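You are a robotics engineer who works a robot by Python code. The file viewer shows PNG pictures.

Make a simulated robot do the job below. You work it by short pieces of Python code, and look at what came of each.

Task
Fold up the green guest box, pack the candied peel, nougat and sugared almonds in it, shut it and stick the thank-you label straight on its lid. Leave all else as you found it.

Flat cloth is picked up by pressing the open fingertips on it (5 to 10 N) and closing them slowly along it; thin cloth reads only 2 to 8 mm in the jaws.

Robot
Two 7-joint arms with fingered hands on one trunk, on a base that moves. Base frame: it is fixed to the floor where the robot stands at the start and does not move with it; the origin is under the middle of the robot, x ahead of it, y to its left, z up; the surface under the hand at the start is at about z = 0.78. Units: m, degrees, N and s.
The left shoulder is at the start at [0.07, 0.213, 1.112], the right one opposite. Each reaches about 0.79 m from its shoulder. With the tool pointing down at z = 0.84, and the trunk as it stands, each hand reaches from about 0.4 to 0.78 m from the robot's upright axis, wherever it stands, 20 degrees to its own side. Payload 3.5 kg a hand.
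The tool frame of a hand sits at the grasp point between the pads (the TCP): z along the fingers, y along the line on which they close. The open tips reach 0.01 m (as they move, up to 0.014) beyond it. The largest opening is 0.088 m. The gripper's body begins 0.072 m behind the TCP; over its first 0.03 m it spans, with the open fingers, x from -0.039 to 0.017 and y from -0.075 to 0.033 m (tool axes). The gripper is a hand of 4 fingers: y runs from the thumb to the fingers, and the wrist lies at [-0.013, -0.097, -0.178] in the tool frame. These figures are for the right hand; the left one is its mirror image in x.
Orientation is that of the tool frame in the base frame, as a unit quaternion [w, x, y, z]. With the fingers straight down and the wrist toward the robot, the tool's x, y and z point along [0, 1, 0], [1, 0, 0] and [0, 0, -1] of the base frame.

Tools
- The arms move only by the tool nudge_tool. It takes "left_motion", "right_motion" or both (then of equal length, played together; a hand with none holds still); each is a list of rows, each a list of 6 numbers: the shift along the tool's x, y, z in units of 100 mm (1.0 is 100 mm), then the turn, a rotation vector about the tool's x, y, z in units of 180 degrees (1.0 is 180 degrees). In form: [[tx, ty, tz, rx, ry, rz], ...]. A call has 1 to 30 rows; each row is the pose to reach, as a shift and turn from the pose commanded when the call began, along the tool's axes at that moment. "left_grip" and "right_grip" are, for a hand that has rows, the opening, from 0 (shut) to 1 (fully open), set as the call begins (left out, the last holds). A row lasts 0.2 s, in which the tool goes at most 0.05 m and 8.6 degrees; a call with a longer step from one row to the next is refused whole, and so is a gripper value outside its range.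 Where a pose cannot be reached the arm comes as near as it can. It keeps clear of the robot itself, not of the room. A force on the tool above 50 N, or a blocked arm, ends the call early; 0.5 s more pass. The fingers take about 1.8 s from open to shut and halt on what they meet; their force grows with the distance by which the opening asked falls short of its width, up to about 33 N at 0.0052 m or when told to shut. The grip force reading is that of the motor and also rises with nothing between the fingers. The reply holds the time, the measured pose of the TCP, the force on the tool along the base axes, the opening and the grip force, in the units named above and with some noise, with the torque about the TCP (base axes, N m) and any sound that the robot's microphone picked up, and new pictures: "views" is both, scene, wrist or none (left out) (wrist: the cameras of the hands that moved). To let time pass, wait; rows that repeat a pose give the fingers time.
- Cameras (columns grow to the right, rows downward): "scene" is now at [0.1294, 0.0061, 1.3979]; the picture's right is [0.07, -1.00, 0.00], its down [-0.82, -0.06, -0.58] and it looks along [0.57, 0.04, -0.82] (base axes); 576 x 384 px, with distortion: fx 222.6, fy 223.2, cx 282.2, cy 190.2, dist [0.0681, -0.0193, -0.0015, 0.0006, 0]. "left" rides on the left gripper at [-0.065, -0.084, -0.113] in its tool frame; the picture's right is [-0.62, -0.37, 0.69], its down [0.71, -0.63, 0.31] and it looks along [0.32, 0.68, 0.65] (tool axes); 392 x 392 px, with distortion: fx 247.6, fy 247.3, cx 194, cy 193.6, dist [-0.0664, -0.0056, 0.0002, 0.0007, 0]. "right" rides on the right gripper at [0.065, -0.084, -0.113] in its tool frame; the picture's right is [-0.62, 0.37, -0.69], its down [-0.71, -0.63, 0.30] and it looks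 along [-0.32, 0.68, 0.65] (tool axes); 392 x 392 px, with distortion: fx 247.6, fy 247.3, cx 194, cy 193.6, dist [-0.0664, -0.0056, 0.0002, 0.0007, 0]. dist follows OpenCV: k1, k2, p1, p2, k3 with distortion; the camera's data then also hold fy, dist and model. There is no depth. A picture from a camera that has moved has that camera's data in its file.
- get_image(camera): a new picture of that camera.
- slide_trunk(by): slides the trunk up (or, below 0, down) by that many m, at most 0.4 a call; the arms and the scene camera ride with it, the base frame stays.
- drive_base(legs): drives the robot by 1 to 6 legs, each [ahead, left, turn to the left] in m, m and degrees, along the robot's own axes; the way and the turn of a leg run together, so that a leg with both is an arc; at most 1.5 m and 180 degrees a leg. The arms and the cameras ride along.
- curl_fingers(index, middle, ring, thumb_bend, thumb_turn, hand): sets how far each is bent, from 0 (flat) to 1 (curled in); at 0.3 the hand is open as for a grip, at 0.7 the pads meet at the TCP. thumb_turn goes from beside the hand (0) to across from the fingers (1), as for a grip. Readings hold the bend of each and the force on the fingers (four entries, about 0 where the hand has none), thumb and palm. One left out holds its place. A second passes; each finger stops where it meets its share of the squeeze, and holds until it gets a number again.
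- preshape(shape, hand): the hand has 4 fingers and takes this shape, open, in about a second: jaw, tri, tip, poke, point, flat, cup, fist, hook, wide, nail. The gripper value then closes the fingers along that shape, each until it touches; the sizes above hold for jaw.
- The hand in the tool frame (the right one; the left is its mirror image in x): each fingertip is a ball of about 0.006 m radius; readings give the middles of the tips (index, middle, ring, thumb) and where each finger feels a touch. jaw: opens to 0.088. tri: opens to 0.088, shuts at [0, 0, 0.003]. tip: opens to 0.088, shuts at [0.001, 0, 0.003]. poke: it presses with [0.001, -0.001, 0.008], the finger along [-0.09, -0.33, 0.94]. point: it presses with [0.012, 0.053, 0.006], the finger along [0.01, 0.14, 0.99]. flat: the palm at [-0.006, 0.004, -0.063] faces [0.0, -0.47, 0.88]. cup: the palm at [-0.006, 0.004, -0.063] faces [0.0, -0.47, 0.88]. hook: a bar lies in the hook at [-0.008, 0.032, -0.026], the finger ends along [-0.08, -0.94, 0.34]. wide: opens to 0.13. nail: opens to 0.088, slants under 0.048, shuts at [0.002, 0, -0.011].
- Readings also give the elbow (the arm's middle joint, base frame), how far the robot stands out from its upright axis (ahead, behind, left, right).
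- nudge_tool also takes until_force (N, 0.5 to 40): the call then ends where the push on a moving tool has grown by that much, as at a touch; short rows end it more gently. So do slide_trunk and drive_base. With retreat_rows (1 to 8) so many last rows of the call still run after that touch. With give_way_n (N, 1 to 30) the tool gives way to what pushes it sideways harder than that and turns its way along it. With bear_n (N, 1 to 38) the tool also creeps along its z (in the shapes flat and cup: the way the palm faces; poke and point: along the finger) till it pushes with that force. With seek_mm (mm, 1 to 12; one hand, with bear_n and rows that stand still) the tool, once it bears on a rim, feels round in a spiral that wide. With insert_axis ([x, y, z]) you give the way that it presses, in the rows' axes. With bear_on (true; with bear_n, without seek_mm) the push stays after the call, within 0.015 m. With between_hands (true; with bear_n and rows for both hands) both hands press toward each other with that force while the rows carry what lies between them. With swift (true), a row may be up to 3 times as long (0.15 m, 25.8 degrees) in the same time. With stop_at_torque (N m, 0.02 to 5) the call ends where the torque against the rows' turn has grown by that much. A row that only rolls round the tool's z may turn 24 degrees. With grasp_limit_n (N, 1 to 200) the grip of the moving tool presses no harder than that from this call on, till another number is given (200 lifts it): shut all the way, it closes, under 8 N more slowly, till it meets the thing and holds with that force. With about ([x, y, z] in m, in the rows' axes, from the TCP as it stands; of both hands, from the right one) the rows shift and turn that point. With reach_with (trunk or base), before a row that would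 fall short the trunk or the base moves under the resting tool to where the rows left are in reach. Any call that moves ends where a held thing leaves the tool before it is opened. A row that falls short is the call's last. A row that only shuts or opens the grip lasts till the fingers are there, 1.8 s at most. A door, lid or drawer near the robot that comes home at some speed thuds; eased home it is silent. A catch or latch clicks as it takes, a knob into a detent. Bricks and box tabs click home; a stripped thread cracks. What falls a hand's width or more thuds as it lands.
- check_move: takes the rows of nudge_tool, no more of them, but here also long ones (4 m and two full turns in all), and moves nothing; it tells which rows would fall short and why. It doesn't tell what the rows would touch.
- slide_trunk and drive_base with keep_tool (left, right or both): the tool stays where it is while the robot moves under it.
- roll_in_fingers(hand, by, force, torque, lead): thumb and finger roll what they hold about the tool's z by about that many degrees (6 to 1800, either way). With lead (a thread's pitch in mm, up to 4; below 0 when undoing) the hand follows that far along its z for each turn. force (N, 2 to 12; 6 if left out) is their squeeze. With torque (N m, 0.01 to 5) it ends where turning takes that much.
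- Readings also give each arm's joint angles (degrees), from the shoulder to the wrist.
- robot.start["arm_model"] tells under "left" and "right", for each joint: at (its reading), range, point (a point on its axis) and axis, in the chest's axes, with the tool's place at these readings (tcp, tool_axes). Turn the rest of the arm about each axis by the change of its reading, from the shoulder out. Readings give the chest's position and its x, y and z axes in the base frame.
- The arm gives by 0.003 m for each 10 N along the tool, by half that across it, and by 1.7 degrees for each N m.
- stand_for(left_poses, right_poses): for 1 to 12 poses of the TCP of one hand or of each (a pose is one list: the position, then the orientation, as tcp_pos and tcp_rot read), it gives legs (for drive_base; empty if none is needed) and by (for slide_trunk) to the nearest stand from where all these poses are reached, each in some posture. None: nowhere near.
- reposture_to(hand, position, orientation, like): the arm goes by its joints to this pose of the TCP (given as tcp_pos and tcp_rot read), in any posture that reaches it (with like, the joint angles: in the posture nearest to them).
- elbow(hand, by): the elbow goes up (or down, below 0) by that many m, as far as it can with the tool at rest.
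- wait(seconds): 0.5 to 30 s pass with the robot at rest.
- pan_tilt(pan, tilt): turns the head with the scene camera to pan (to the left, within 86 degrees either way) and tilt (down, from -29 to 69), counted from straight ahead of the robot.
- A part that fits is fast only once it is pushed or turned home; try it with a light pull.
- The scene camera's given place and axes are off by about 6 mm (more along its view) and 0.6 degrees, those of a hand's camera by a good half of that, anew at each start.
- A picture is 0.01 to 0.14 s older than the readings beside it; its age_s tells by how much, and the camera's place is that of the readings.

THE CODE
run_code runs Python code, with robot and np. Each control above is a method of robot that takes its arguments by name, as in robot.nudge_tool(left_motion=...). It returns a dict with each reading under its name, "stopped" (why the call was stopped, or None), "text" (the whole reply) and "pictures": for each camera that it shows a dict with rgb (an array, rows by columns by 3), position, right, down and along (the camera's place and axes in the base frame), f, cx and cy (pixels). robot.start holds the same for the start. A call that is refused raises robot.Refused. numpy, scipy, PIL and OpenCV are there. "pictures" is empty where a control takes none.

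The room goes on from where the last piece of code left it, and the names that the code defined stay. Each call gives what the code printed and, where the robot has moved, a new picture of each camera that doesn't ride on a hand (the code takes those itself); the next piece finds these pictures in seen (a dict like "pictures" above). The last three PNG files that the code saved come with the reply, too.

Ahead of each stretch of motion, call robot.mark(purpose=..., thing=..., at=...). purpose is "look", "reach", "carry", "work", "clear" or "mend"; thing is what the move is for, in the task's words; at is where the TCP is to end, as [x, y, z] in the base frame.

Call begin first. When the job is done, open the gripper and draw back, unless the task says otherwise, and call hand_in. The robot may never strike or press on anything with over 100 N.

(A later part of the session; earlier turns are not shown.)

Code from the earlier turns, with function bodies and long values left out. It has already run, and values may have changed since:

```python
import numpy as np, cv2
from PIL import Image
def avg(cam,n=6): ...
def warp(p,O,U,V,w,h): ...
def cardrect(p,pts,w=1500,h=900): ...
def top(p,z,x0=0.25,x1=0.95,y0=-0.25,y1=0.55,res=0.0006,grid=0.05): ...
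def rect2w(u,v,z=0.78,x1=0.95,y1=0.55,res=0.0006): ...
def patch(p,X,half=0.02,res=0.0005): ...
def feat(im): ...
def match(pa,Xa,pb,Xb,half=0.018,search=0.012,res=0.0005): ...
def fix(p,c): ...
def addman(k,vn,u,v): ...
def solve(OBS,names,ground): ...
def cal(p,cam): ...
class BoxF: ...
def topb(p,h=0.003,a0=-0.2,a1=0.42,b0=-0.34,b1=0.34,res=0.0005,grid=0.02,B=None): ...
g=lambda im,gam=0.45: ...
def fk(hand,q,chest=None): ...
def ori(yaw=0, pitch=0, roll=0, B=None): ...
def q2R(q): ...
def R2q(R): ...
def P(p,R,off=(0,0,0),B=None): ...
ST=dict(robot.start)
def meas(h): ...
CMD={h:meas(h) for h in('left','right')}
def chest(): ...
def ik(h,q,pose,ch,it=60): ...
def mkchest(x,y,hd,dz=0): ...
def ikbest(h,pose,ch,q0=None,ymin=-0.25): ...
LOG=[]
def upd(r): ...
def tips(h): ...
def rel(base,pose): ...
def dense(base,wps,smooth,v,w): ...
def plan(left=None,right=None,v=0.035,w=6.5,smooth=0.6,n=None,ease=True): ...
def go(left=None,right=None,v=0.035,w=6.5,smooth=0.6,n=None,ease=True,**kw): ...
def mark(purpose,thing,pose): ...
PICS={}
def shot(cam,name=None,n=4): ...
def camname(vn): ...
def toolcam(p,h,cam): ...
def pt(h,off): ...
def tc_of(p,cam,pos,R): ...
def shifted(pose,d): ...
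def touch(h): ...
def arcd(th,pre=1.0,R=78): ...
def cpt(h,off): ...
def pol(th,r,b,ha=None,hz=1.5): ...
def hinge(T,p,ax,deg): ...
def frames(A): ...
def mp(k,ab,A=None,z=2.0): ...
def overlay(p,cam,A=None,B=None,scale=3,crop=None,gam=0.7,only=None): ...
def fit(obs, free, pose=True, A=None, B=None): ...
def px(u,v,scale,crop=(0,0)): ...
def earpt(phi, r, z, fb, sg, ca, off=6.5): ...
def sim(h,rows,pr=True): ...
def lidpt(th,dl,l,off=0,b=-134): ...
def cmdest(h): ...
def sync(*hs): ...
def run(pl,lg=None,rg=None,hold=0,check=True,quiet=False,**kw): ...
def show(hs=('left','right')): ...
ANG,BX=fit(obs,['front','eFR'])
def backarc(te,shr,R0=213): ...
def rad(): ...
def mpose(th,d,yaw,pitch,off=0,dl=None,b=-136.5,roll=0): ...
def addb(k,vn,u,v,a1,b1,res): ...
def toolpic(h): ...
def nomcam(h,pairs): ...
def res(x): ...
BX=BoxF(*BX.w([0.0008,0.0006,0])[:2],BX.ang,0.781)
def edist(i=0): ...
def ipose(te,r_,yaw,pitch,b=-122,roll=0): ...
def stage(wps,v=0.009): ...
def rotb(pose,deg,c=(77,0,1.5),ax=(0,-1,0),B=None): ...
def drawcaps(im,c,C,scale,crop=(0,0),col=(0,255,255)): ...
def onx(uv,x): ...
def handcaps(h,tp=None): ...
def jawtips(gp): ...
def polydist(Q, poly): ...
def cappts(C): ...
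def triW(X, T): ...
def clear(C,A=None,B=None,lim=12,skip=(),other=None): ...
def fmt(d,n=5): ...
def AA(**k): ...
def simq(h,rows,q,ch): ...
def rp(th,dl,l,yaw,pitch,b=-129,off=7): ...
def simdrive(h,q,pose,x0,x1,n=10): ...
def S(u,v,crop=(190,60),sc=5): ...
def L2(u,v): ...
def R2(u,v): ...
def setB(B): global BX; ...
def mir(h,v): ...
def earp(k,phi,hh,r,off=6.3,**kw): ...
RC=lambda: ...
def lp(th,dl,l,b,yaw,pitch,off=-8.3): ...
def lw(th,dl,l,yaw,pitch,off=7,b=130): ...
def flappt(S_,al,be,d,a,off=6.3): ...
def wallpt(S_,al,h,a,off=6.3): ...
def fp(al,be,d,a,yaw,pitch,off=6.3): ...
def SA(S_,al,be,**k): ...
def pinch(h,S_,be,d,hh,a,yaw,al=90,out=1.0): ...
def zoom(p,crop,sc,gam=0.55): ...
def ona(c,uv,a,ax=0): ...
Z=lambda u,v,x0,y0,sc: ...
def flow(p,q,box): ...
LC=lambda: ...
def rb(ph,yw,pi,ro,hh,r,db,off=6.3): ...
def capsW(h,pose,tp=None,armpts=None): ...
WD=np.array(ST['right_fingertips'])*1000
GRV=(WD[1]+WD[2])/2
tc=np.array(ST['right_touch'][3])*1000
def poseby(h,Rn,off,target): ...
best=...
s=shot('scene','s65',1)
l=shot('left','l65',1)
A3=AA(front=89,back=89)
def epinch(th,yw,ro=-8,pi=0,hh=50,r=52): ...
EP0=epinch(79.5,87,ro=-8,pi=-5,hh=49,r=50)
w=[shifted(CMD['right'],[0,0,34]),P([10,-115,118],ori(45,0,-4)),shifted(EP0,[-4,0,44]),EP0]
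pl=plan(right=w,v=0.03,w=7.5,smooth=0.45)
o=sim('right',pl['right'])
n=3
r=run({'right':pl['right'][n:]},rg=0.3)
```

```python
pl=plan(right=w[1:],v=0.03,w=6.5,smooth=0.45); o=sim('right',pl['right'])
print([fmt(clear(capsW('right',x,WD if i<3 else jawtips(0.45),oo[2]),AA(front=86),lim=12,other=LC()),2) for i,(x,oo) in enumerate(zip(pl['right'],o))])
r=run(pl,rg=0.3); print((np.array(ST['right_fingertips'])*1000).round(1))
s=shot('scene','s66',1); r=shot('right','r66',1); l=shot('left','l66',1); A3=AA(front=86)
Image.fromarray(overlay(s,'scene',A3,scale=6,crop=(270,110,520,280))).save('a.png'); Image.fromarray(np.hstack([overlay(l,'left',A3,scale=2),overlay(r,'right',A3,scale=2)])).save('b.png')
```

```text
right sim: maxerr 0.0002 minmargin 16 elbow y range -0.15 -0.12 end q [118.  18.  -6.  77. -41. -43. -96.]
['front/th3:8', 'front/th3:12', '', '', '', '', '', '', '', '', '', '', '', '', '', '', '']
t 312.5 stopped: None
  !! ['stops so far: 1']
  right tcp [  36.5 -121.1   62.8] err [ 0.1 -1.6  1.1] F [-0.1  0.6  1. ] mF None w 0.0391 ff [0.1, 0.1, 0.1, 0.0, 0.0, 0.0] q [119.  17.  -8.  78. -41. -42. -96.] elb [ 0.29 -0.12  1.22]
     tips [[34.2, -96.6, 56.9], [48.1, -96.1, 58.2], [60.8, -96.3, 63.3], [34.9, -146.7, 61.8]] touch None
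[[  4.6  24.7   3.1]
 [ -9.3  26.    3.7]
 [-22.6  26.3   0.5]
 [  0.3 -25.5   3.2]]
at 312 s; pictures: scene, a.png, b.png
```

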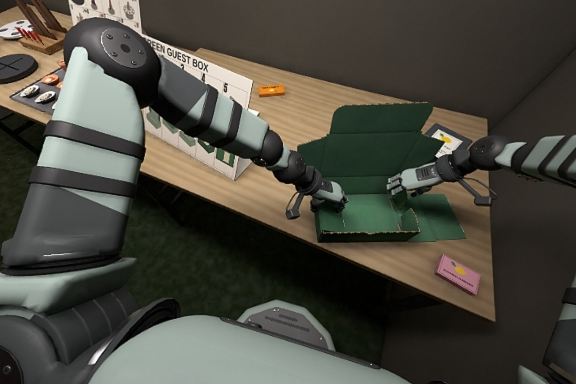

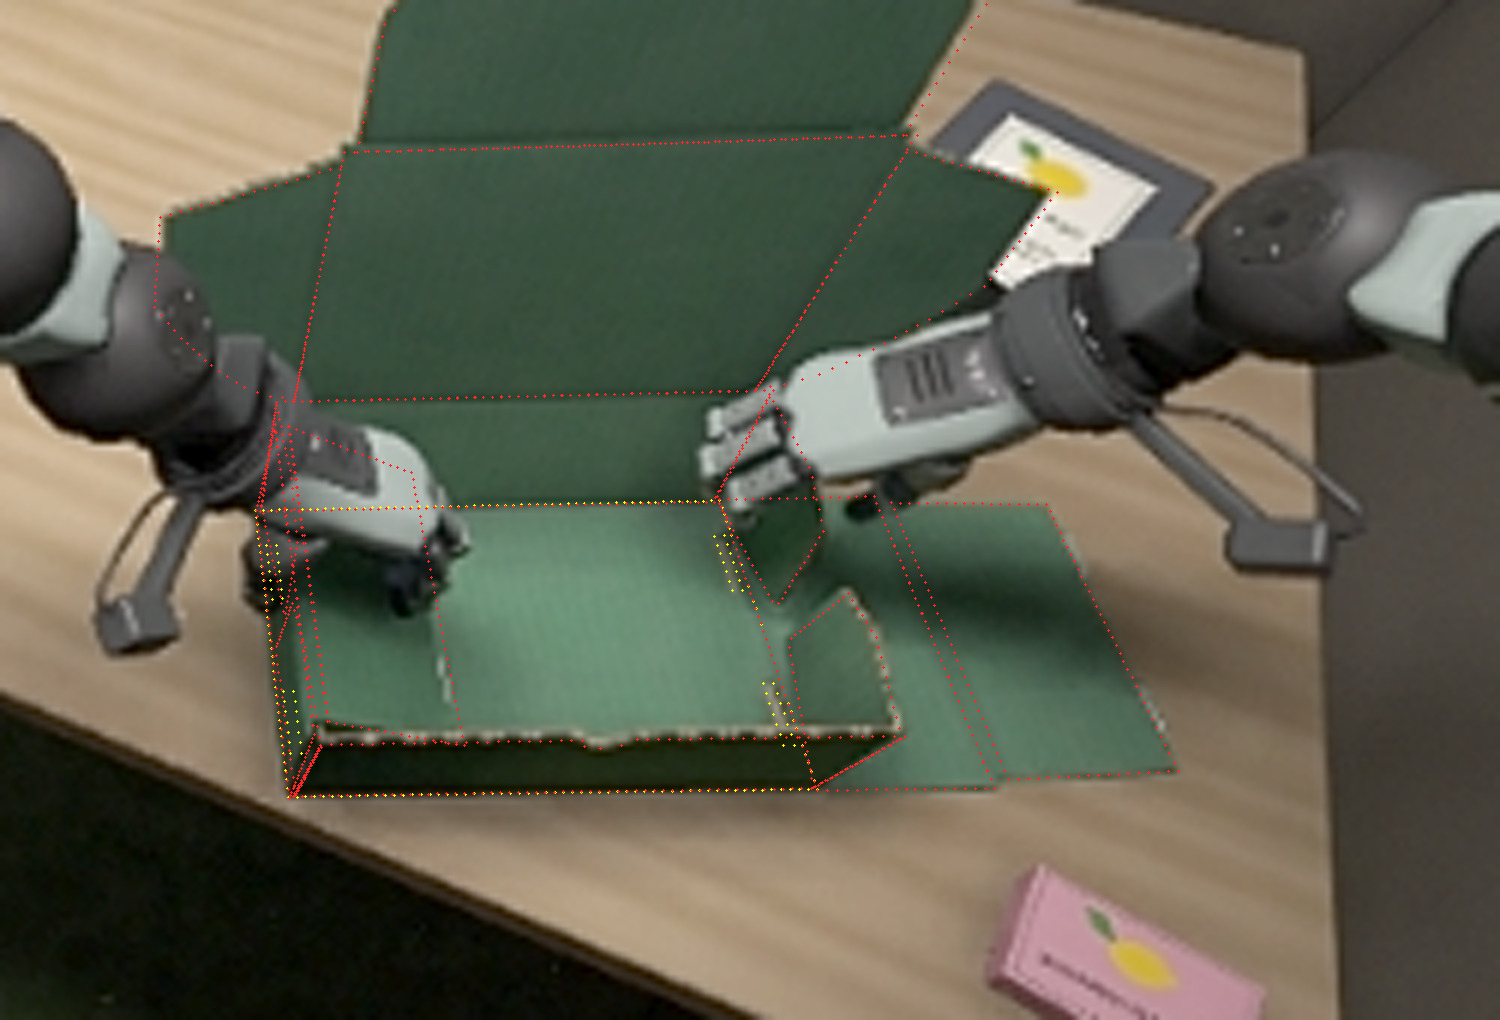

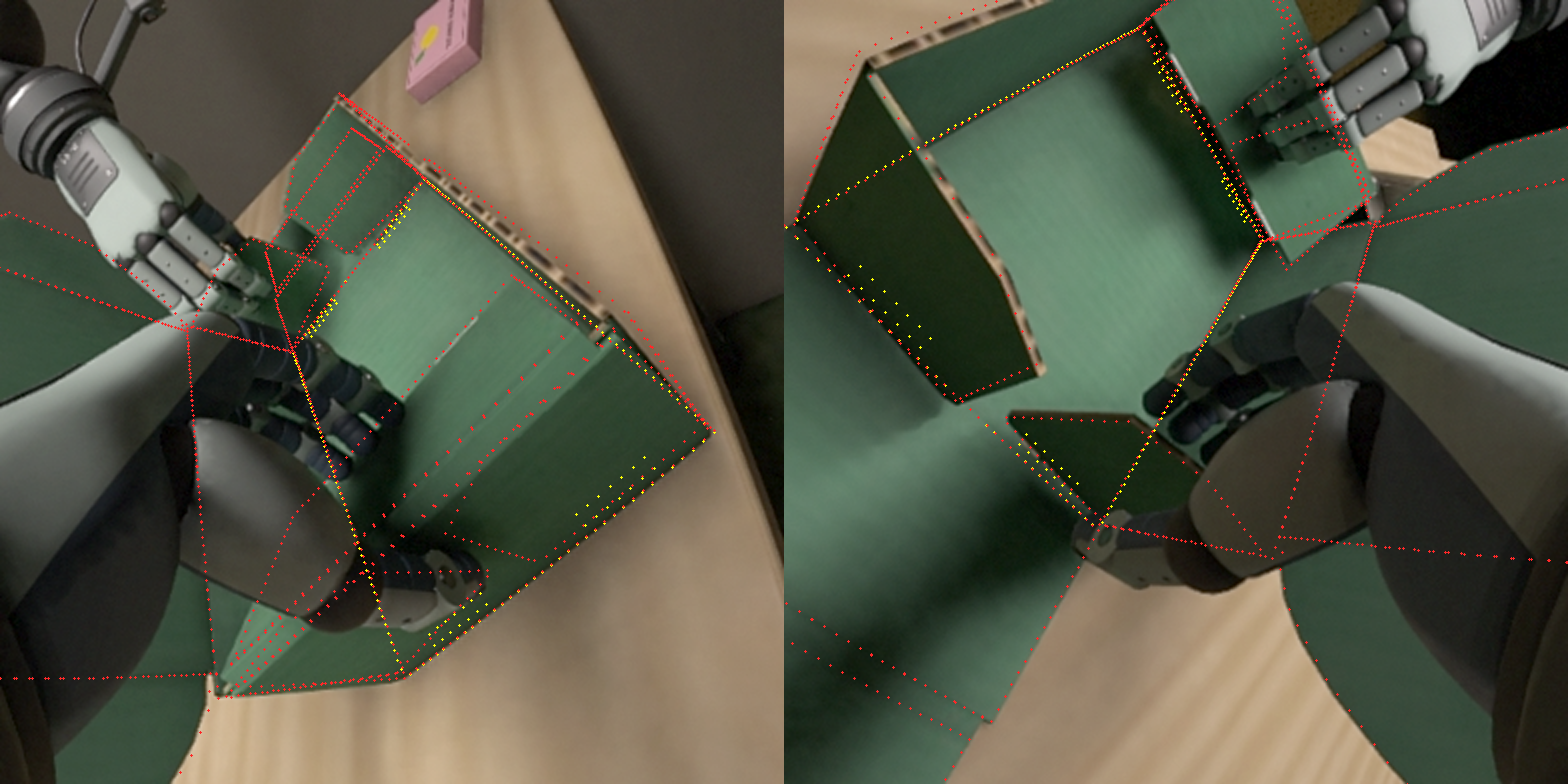

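```python
ANG['front']=87
mark('work','green guest box, back wall (draw it upright by its ear)',rotb(CMD['right'],10))
r=run({'right':[CMD['right']]},rg=0.0,grasp_limit_n=12)
c0=CMD['right']
r=run({'right':[rotb(c0,d) for d in(2,4.5,7,9,10)]},hold=1); show(['left'])
s=shot('scene','s67',1); r=shot('right','r67',1); l=shot('left','l67',1); A3=AA(back=89)
Image.fromarray(overlay(s,'scene',A3,scale=6,crop=(270,110,520,280))).save('a.png'); Image.fromarray(np.hstack([overlay(l,'left',A3,scale=2),overlay(r,'right',A3,scale=2)])).save('b.png')
```

```text
t 314.4 stopped: None
  !! ['stops so far: 1']
  right tcp [  36.6 -121.    63.2] err [ 0.2 -1.5  1.5] F [-0.5  1.3  0.3] mF [-0.35  0.3   0.06] w 0.0018 ff [0.0, 1.4, 2.0, 0.0, 2.2, 0.0] q [119.  17.  -8.  78. -41. -42. -96.] elb [ 0.29 -0.12  1.22]
     tips [[32.1, -116.3, 58.8], [45.5, -117.3, 60.3], [59.3, -116.2, 64.9], [36.6, -130.5, 61.7]] touch [None, [46.6, -122.3, 61.3], [60.9, -120.4, 64.6], [35.3, -126.3, 61.5]]
t 316.1 stopped: None
  !! ['stops so far: 1']
  right tcp [  26.6 -119.8   54.4] err [ 0.1 -0.3  0.6] F [-0.7  0.6  1.2] mF None w 0.0005 ff [6.0, 4.1, 1.2, 0.1, 10.8, 0.0] q [ 122.   18.  -12.   89.  -44.  -28. -107.] elb [ 0.29 -0.12  1.24]
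     tips [[23.0, -117.1, 50.4], [37.5, -117.5, 54.1], [48.6, -116.1, 61.1], [26.2, -126.6, 53.5]] touch [[22.4, -120.3, 49.8], [37.5, -120.0, 53.9], [48.6, -120.5, 60.5], [27.1, -123.0, 52.4]]
t 316.1 stopped: None
  !! ['stops so far: 1']
  left tcp [-6.9 99.4 64. ] err [-1.4 -0.1  0.5] F [0.6 0.6 1. ] mF None w 0.0486 ff [0.4, 0.5, 0.1, 0.0, 0.3, 0.0] q [117.  14.  41. 110.   5.   2. -70.] elb [0.2  0.44 1.23]
     tips [[-11.2, 69.5, 61.3], [3.7, 68.8, 63.1], [16.0, 71.7, 65.8], [-6.1, 130.5, 60.4]] touch [[-11.6, 72.9, 56.9], [6.9, 70.1, 55.9], None, None]
at 316 s; pictures: scene, a.png, b.png
```

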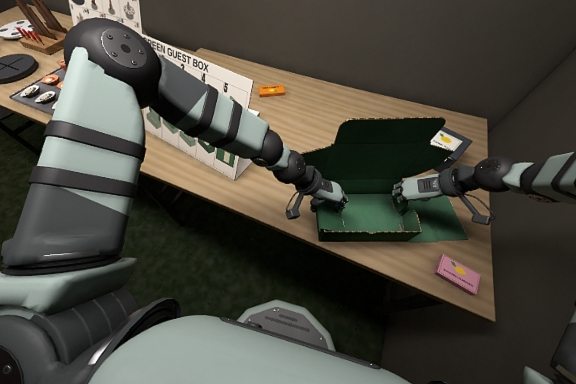

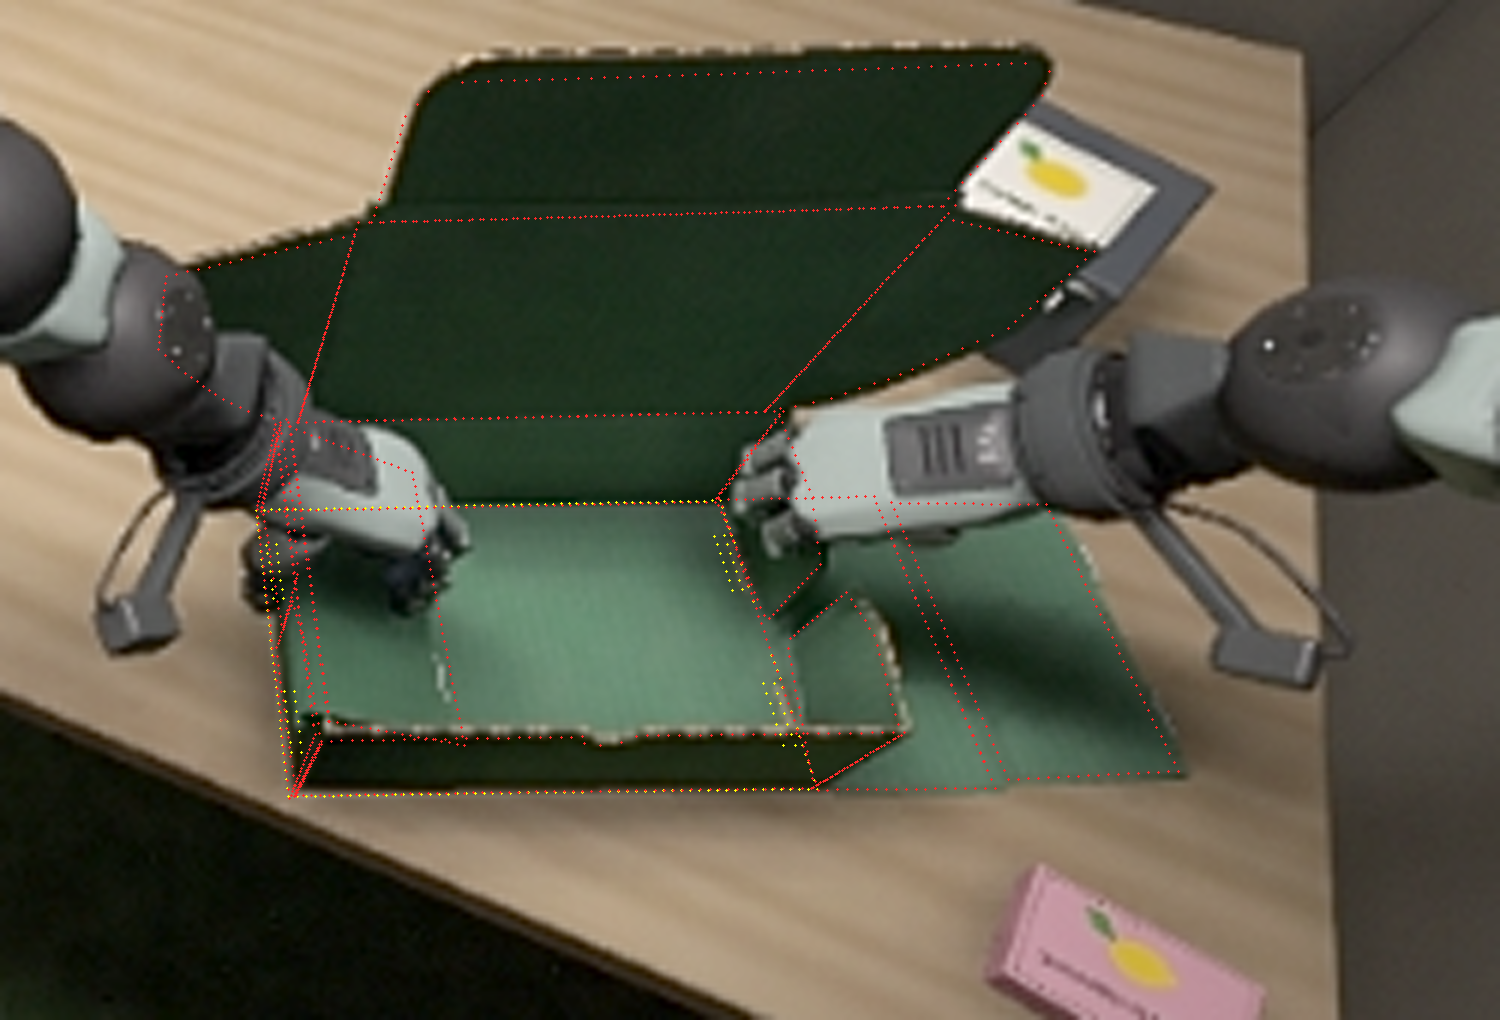

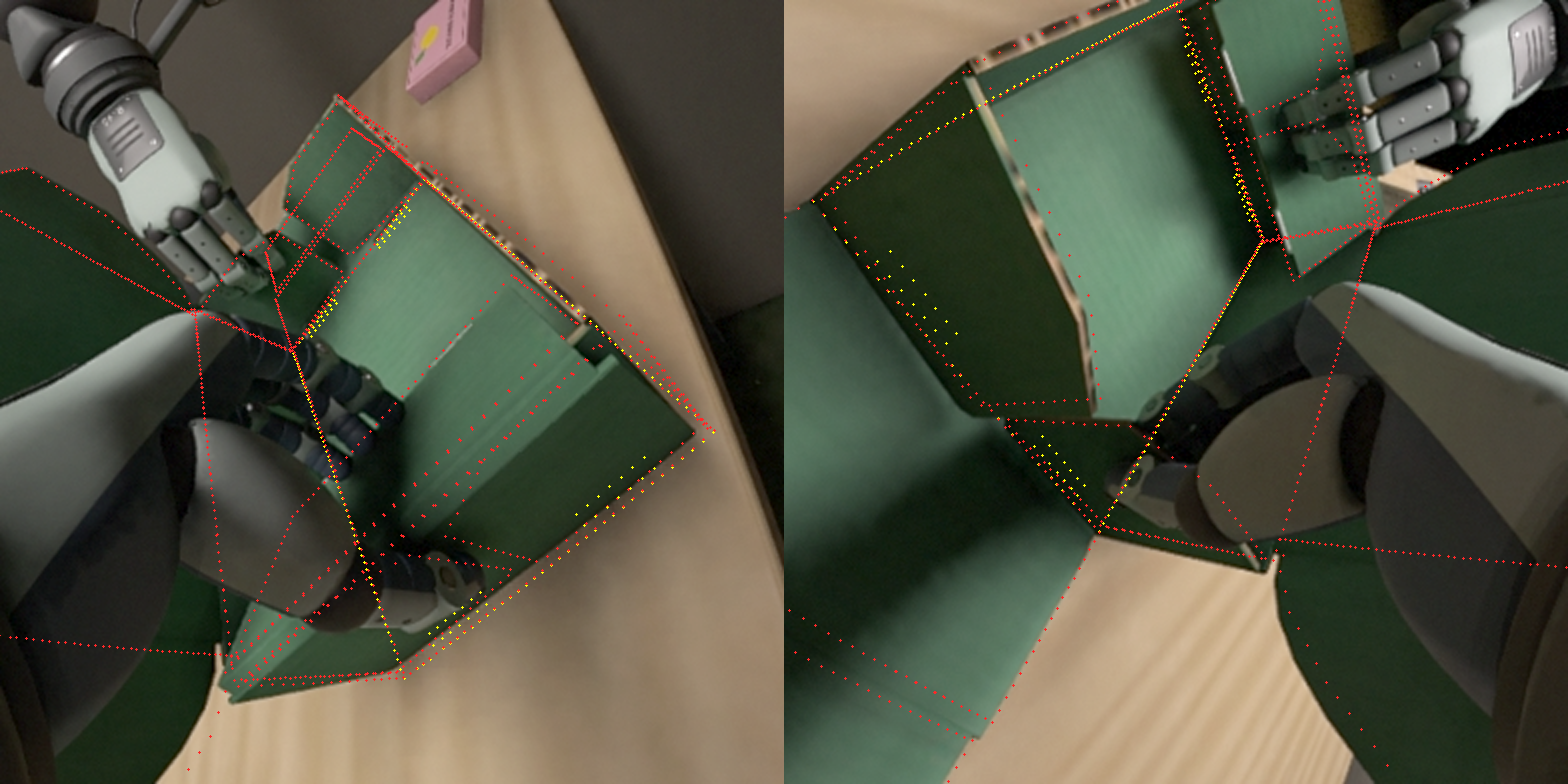

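```python
setB(BoxF(*BX.w([0.0005,-0.003,0])[:2],BX.ang,0.781)); ANG.update(back=89,front=87.5)
def SA(S_,al,be,**k): return AA(**{'side'+S_:al,'s1'+S_:be/2,'s2'+S_:be/2},**k)
steps=[(128,50,50),(146,43,47),(163,37,45)]
PS=[pinch('left','L',be,d,hh,-7,-89,out=0.3) for be,d,hh in steps]
mark('work','green guest box, left inner flap (pinch it home)',PS[-1][0])
for (x,gp,pi),st in zip(PS,steps):
    print(st,(BX.b(x[0])*1000).round(),round(gp,2),round(pi))
    r=run(plan(left=[x],n=3,ease=False),lg=float(gp),grasp_limit_n=14)
    if r['stopped'] or abs(ST['left_ft_force'][2])>8: break
l=shot('left','l68',1); r=shot('right','r68',1); A3=SA('L',90,st[0])
Image.fromarray(np.hstack([overlay(l,'left',A3,scale=2),overlay(r,'right',A3,scale=2)])).save('b.png')
```

```text
(128, 50, 50) [-6. 99. 59.] 0.53 6
t 317.1 stopped: None
  !! ['stops so far: 1']
  left tcp [ -7.7 100.8  60.4] err [-1.2  2.   1.2] F [-0.4  0.8  1.5] mF None w 0.0476 ff [0.0, 0.7, 0.0, 0.1, 0.9, 0.1] q [115.  15.  40. 111.   2.   3. -73.] elb [0.2  0.45 1.22]
     tips [[-12.1, 70.8, 59.4], [1.7, 71.9, 59.5], [16.2, 72.1, 63.2], [-8.2, 131.2, 54.8]] touch [None, [3.8, 73.5, 53.4], None, [-8.4, 125.1, 55.1]]
(146, 43, 47) [ -7. 105.  54.] 0.38 2
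t 318.9 stopped: None
  !! ['stops so far: 1']
  left tcp [ -8.8 105.8  53.3] err [-2.2  0.8 -0.8] F [-0.7  1.8  0. ] mF None w 0.029 ff [1.7, 0.4, 0.0, 0.0, 3.3, 0.1] q [116.  13.  40. 110.   5.   2. -71.] elb [0.2  0.44 1.22]
     tips [[-13.8, 87.9, 51.2], [0.3, 86.7, 52.1], [14.4, 84.3, 54.0], [-9.2, 122.1, 50.7]] touch [[-13.4, 91.7, 48.0], [0.8, 91.0, 48.5], None, [-10.8, 117.2, 50.3]]
(163, 37, 45) [ -7. 111.  51.] 0.24 2
t 320.1 stopped: None
  !! ['stops so far: 1']
  left tcp [ -8.1 111.3  51. ] err [-1.4  0.4 -0.4] F [ 0.2 -0.5 -1.3] mF None w 0.0173 ff [2.2, 1.0, 0.0, 0.0, 2.6, 0.1] q [116.  14.  40. 111.   5.   2. -71.] elb [0.2  0.44 1.23]
     tips [[-13.2, 98.9, 48.0], [1.2, 98.4, 47.4], [16.0, 93.1, 51.6], [-9.1, 120.5, 50.4]] touch [[-13.1, 101.8, 48.2], [1.0, 103.0, 48.3], None, [-8.0, 115.3, 50.0]]
at 321 s; pictures: scene, b.png
```

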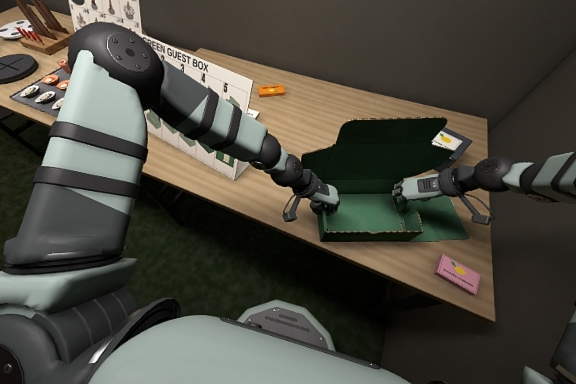

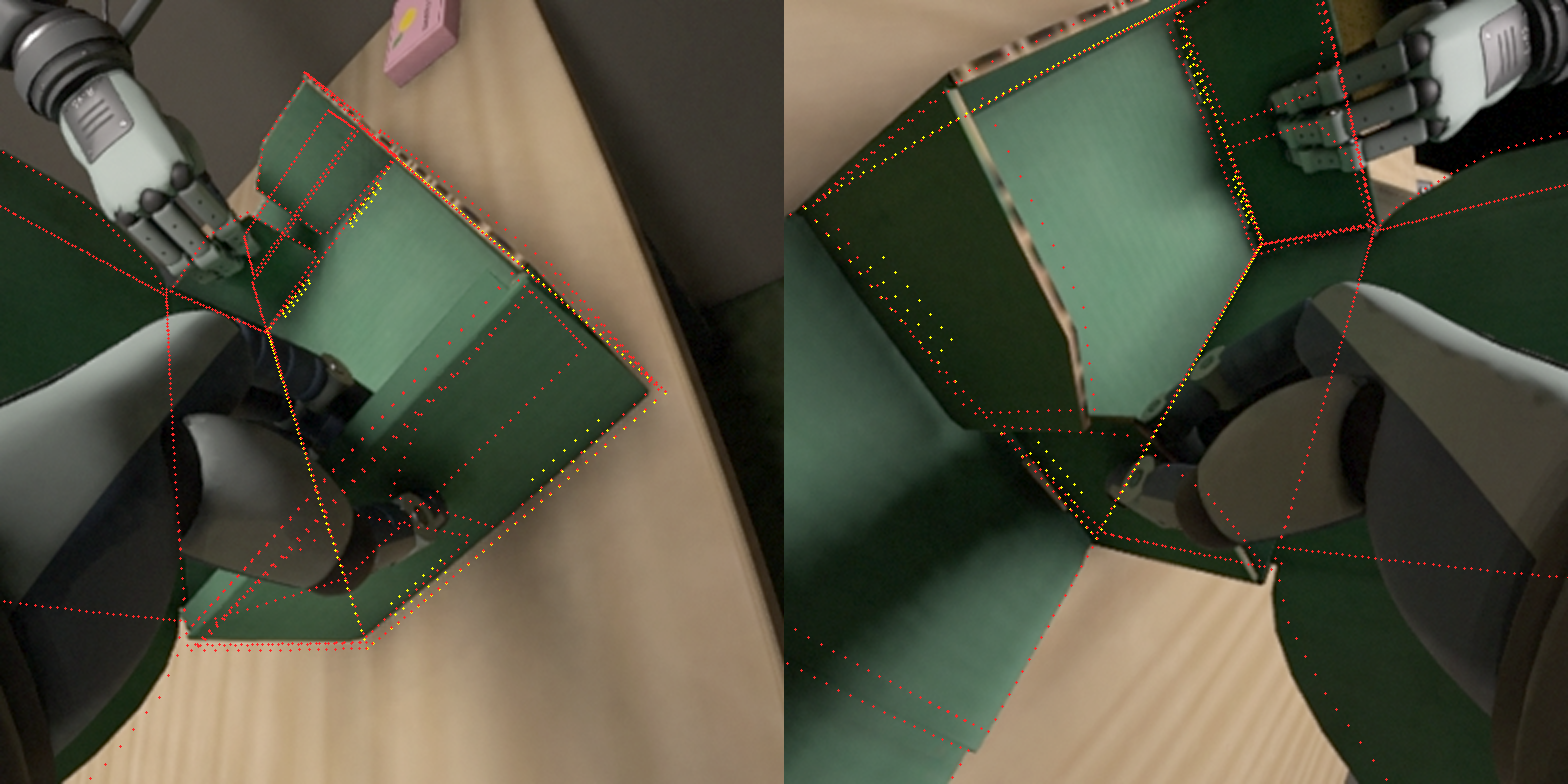

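```python
r=run({'left':[shifted(CMD['left'],[0,0,-1])]},lg=0.0,grasp_limit_n=20,hold=3); print(r['text'])
l=shot('left','l69',1); r=shot('right','r69',2); A3=SA('L',90,180)
Image.fromarray(np.hstack([overlay(l,'left',A3,scale=2),overlay(r,'right',A3,scale=2)])).save('b.png'); Image.fromarray(zoom(r,(160,0,330,150),7,0.5)).save('a.png')
```

```text
t 322.4 stopped: None
  !! ['stops so far: 1']
  left tcp [ -8.9 113.   50.9] err [-2.2  2.   0.5] F [-0.5  1.1 -0.2] mF [-0.61  1.07 -0.04] w 0.0125 ff [8.2, 3.8, 1.2, 0.1, 14.4, 0.0] q [116.  14.  40. 111.   5.   2. -71.] elb [0.2  0.44 1.22]
     tips [[-12.3, 100.7, 47.7], [0.2, 100.2, 49.8], [13.7, 100.5, 52.3], [-8.7, 118.8, 51.2]] touch [[-13.0, 105.2, 47.9], [0.2, 104.7, 48.7], [14.6, 104.8, 52.6], [-9.3, 114.7, 51.5]]
time_s: 322.4
left_tcp_pos: [0.3388, 0.1729, 0.8319]
left_tcp_rot: [0.012, 0.973, 0.23, 0.004]
left_ft_force: [-0.9, 0.8, -0.2]
left_mean force: [-1.01, 0.7, -0.04]
left_ft_torque: [0.01, 0.02, -0.02]
left_grip_width: 0.0125
left_gripper_force: 19.7
left_shape: jaw
left_bend: [0.66, 0.65, 0.64, 0.67, 1.0]
left_finger forces: [8.2, 3.8, 1.2, 0.1, 14.4, 0.0]
left_fingertips: [[-0.0036, 0.0121, 0.0035], [0.0088, 0.0129, 0.0014], [0.0224, 0.0129, -0.001], [0.0003, -0.0058, -0.0004]]
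left_touch: [[-0.0043, 0.0076, 0.0032], [0.0089, 0.0084, 0.0024], [0.0233, 0.0087, -0.0014], [-0.0004, -0.0017, -0.0006]]
left_joint angles: [116.0, 13.7, 39.5, 111.0, 4.6, 2.4, -71.2]
left_elbow: [0.201, 0.4446, 1.2233]
right_tcp_pos: [0.4698, -0.019, 0.8348]
right_tcp_rot: [0.163, -0.182, 0.97, -0.008]
right_ft_force: [1.8, -1.1, 0.5]
right_mean force: [1.12, -0.43, 0.58]
right_ft_torque: [0.01, -0.04, -0.01]
right_grip_width: 0.0008
right_gripper_force: 12.4
right_shape: wide
right_bend: [0.71, 0.71, 0.71, 0.69, 1.0]
right_finger forces: [6.9, 2.0, 1.0, 0.0, 10.8, 0.1]
right_fingertips: [[0.0059, 0.0034, 0.0015], [-0.0082, 0.0032, 0.0017], [-0.0222, 0.0023, 0.0003], [0.0003, -0.0067, 0.0014]]
right_touch: [[0.0062, 0.0005, 0.0015], [-0.0082, -0.001, 0.0028], [-0.0223, -0.0015, 0.0006], [-0.0011, -0.0038, 0.002]]
right_joint angles: [121.7, 18.0, -12.3, 89.2, -43.7, -27.8, -106.7]
right_elbow: [0.2841, -0.1241, 1.2372]
left joints allow a turn about the tool's z of: [110.0, -110.0]
trunk travel left (down, up): [-0.679, 0.161]
robot x, y, heading: [-0.0824, 0.1248, 10.2]
stands out: [0.552, 0.265, 0.331, 0.422]
chest position: [-0.084, 0.1248, 1.1161]
chest axes: [[0.9843, 0.1764, -0.0036], [-0.1764, 0.9843, 0.0006], [0.0037, 0.0001, 1.0]]
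head pan, tilt: [14.0, 58.1]
stops so far: 1
at 322 s; pictures: scene, b.png, a.png
```

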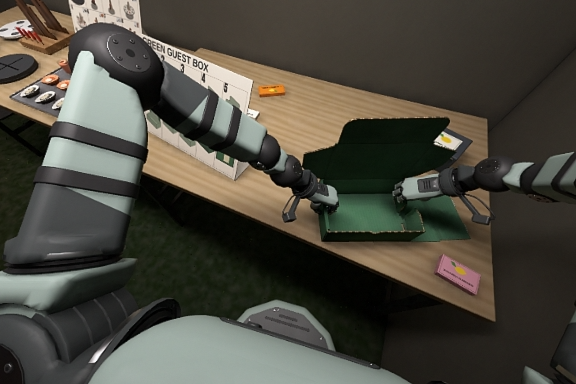

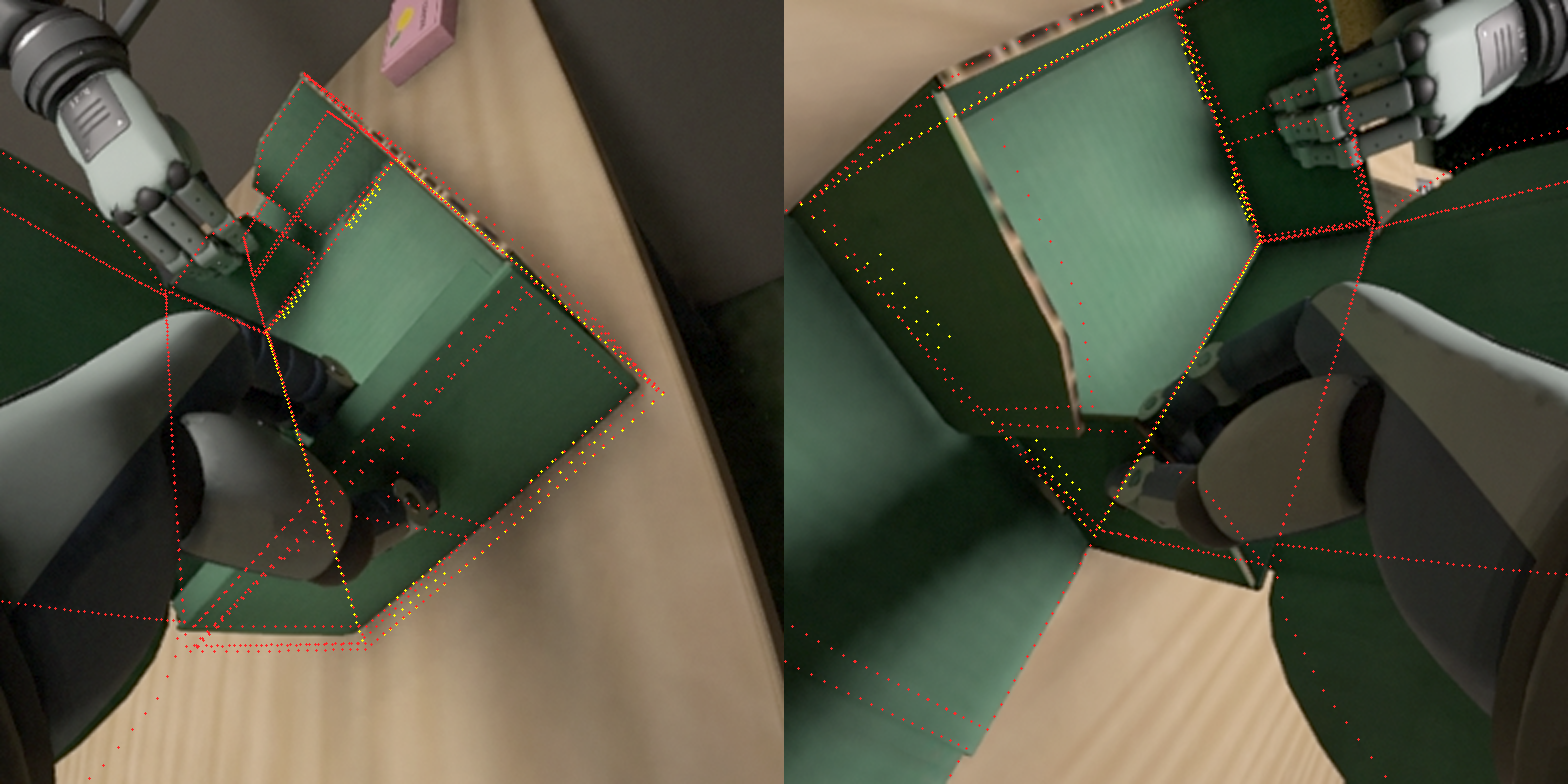

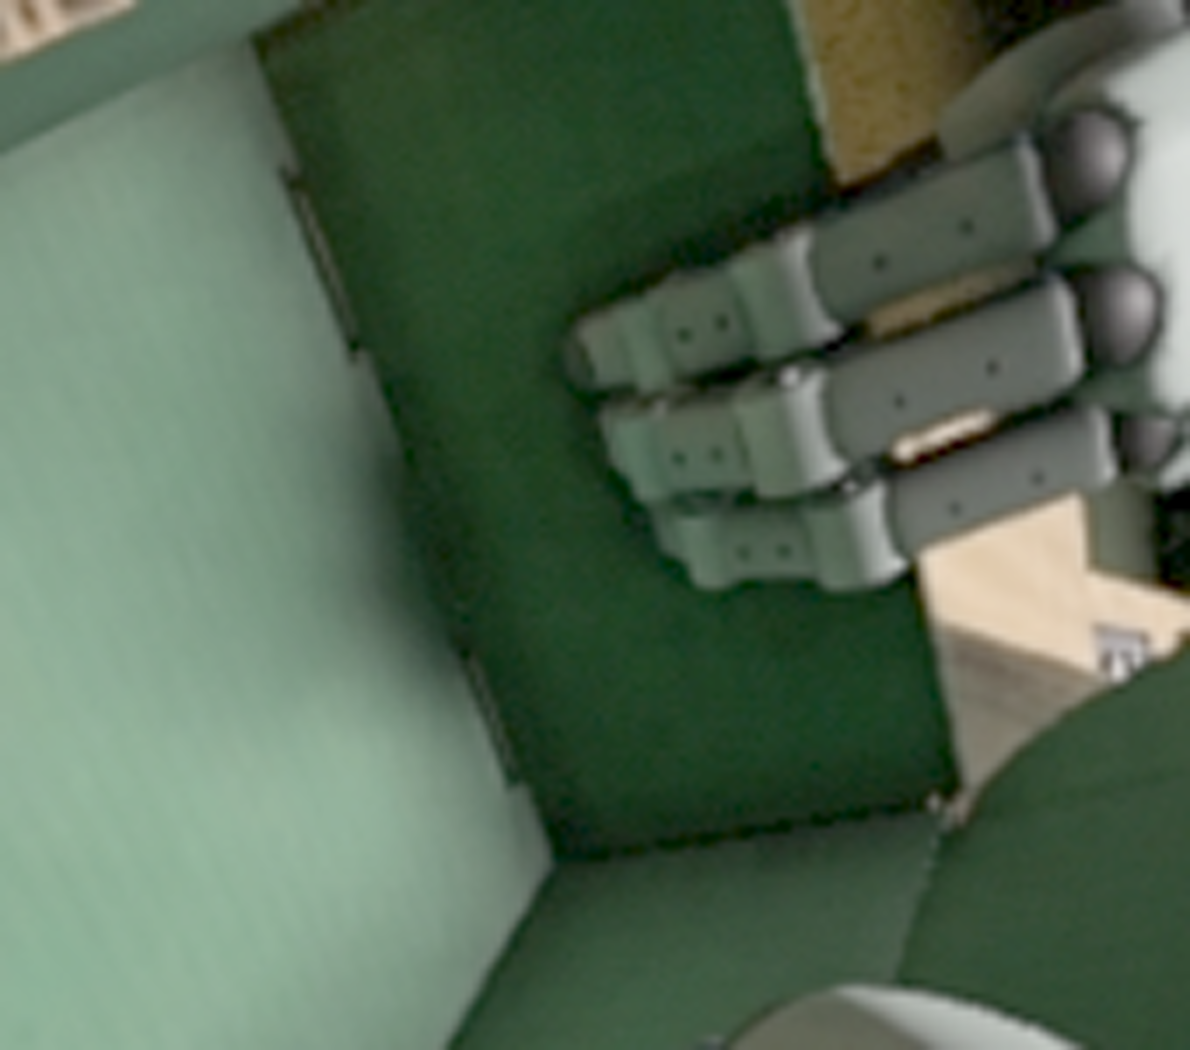

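```python
print([ (x['time_s'],l) for x in LOG for l in x['text'].split('\n') if 'sound' in l.lower() or 'click' in l.lower() or 'heard' in l.lower()])
l,r=PICS['l69'],PICS['r69']; s=shot('scene','s69',3)
Image.fromarray(np.hstack([zoom(l,(215,105,335,215),7),zoom(l,(70,260,190,370),7)])).save('a.png')
Image.fromarray(np.hstack([zoom(r,(195,10,235,60),18,0.4),zoom(r,(215,80,255,130),18,0.4)])).save('b.png')
Image.fromarray(overlay(s,'scene',SA('L',90,180),scale=7,crop=(295,160,485,260))).save('c.png')
```

```text
[]
at 322 s; pictures: a.png, b.png, c.png
```

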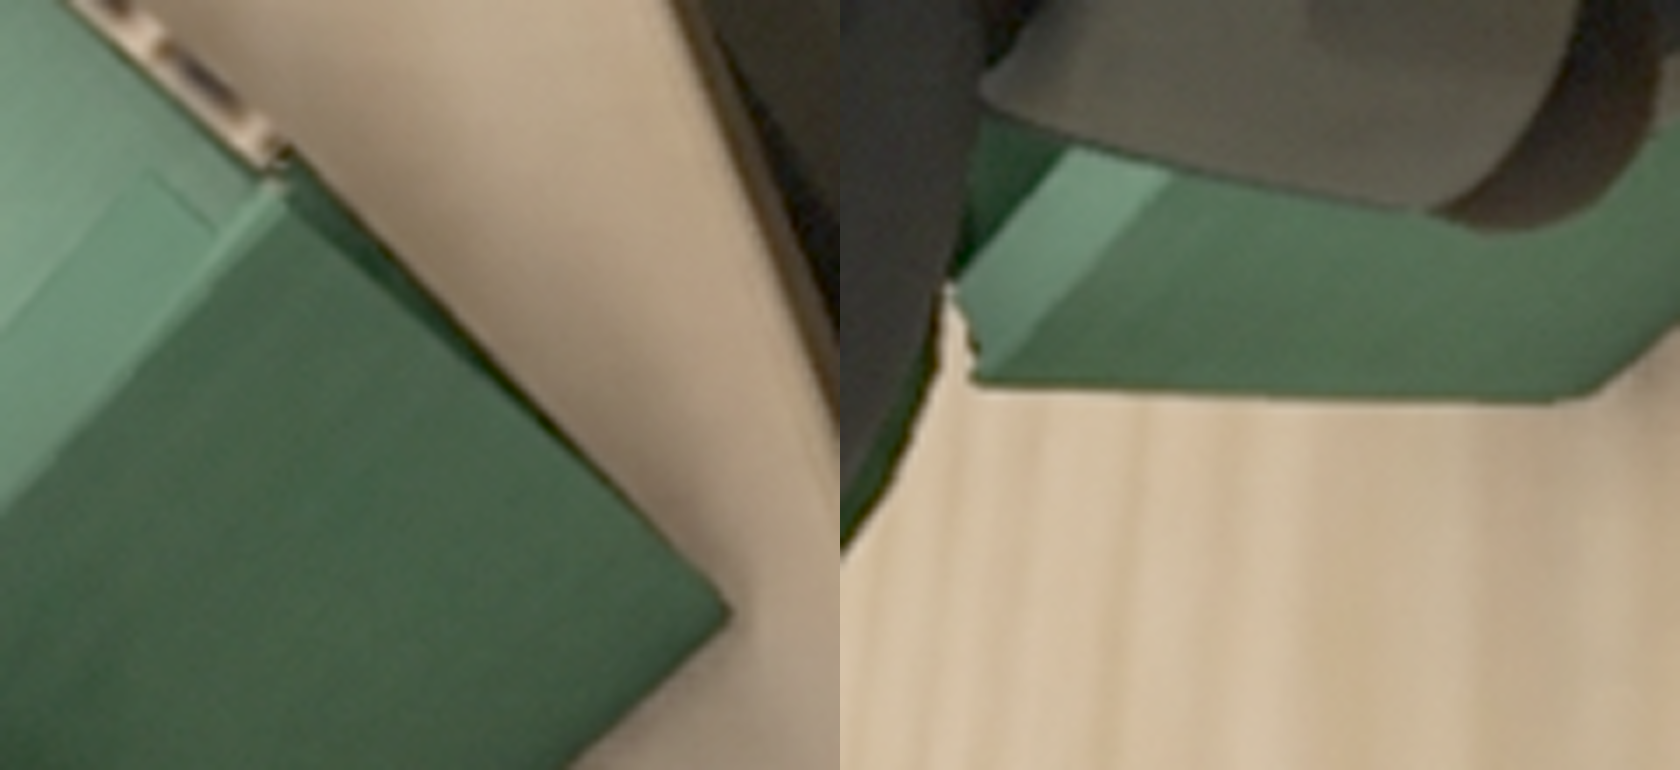

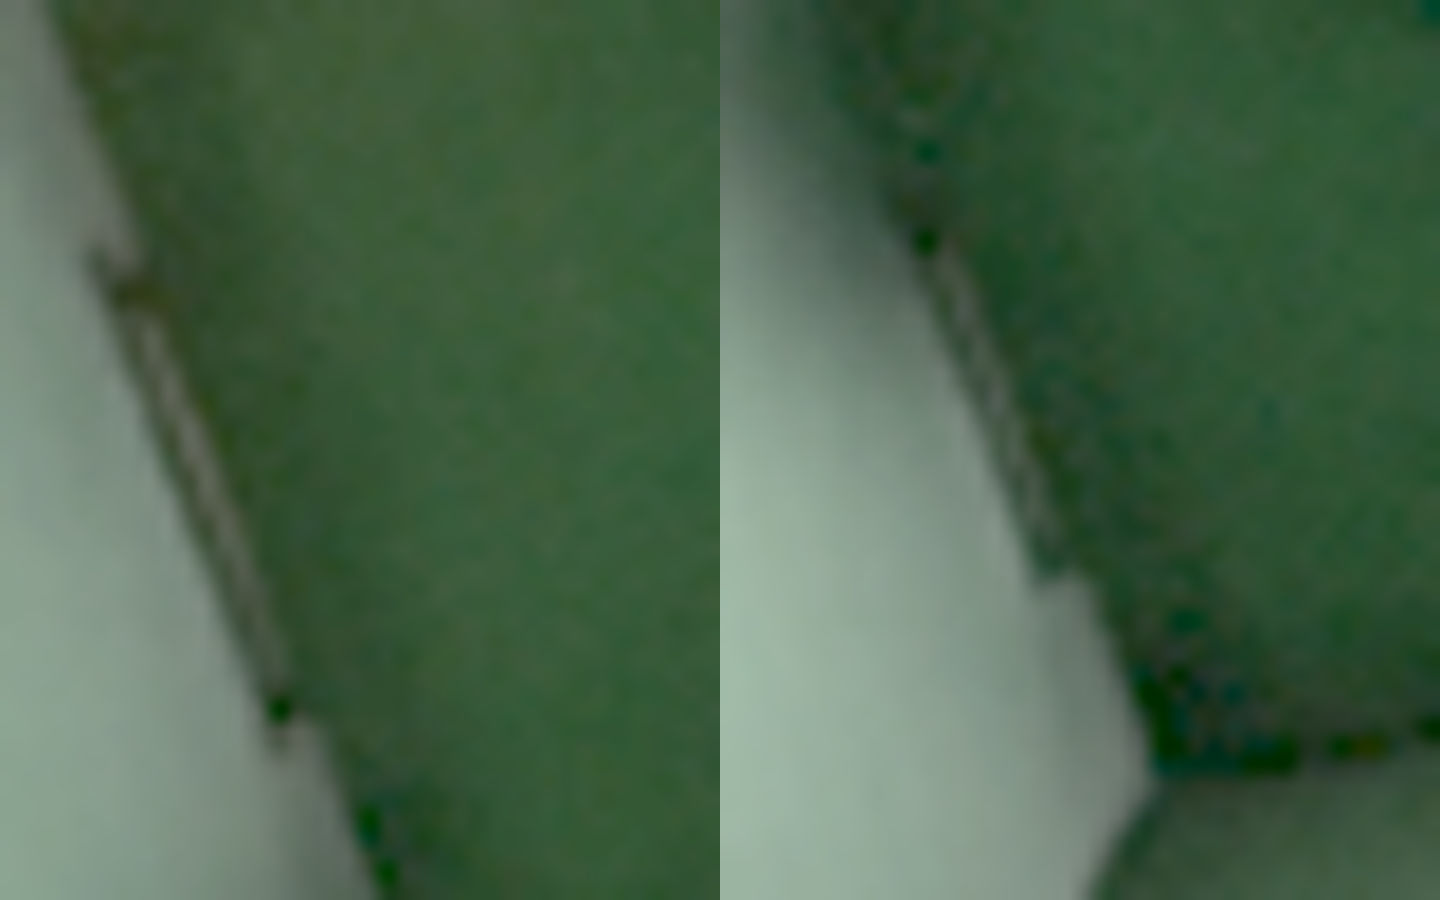

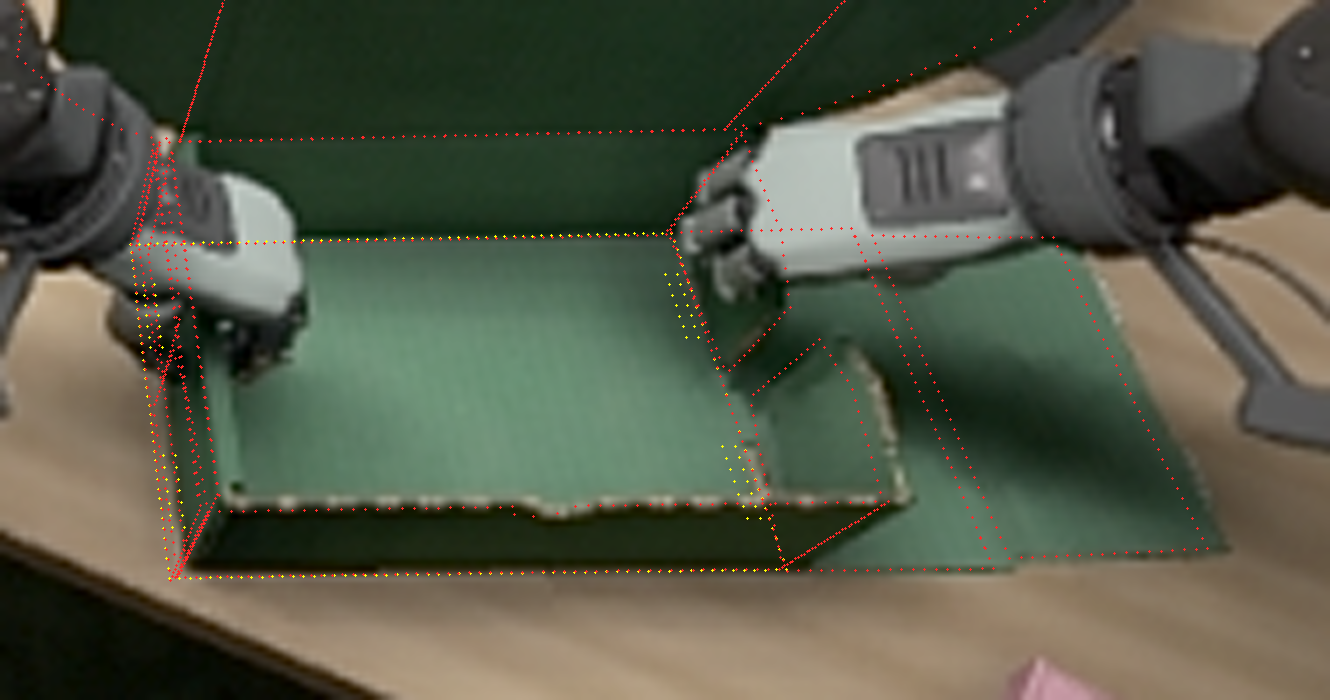

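```python
r=run({'left':[CMD['left']]*4},lg=0.0,grasp_limit_n=40); print([l for l in r['text'].split('\n') if not l.startswith(('right','chest','head','robot','trunk'))])
r=shot('right','r70',3)
Image.fromarray(np.hstack([zoom(r,(195,10,235,60),18,0.4),zoom(r,(215,80,255,130),18,0.4)])).save('b.png')
```

```text
t 323.2 stopped: None
  !! ['stops so far: 1']
  left tcp [ -9.  112.8  51. ] err [-2.3  1.9  0.6] F [ 0.2  0.5 -0.8] mF [-0.69  1.33  0.01] w 0.0096 ff [14.9, 7.9, 3.7, 0.1, 27.6, 0.0] q [116.  14.  40. 111.   5.   2. -71.] elb [0.2  0.44 1.22]
     tips [[-15.2, 101.5, 49.2], [0.4, 101.5, 49.4], [14.1, 101.5, 52.6], [-8.9, 116.4, 50.7]] touch [[-14.4, 105.2, 49.2], [0.9, 104.5, 50.1], [13.7, 103.8, 52.7], [-9.1, 113.6, 50.8]]
['time_s: 323.2', 'left_tcp_pos: [0.3388, 0.1727, 0.832]', 'left_tcp_rot: [0.012, 0.973, 0.23, 0.004]', 'left_ft_force: [0.0, 0.5, -0.8]', 'left_mean force: [-1.2, 0.9, 0.01]', 'left_ft_torque: [-0.03, -0.01, -0.07]', 'left_grip_width: 0.0096', 'left_gripper_force: 33.2', 'left_shape: jaw', 'left_bend: [0.67, 0.66, 0.65, 0.68, 1.0]', 'left_finger forces: [14.9, 7.9, 3.7, 0.1, 27.6, 0.0]', 'left_fingertips: [[-0.0064, 0.0112, 0.0021], [0.0092, 0.0114, 0.0019], [0.0229, 0.0118, -0.0013], [0.0001, -0.0036, 0.0002]]', 'left_touch: [[-0.0056, 0.0075, 0.002], [0.0097, 0.0085, 0.0011], [0.0225, 0.0095, -0.0014], [-0.0001, -0.0008, 0.0002]]', 'left_joint angles: [116.0, 13.7, 39.5, 111.0, 4.6, 2.4, -71.2]', 'left_elbow: [0.201, 0.4446, 1.2233]', "left joints allow a turn about the tool's z of: [110.0, -110.0]", 'stands out: [0.552, 0.265, 0.331, 0.422]', 'stops so far: 1']
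at 323 s; pictures: scene, b.png
```

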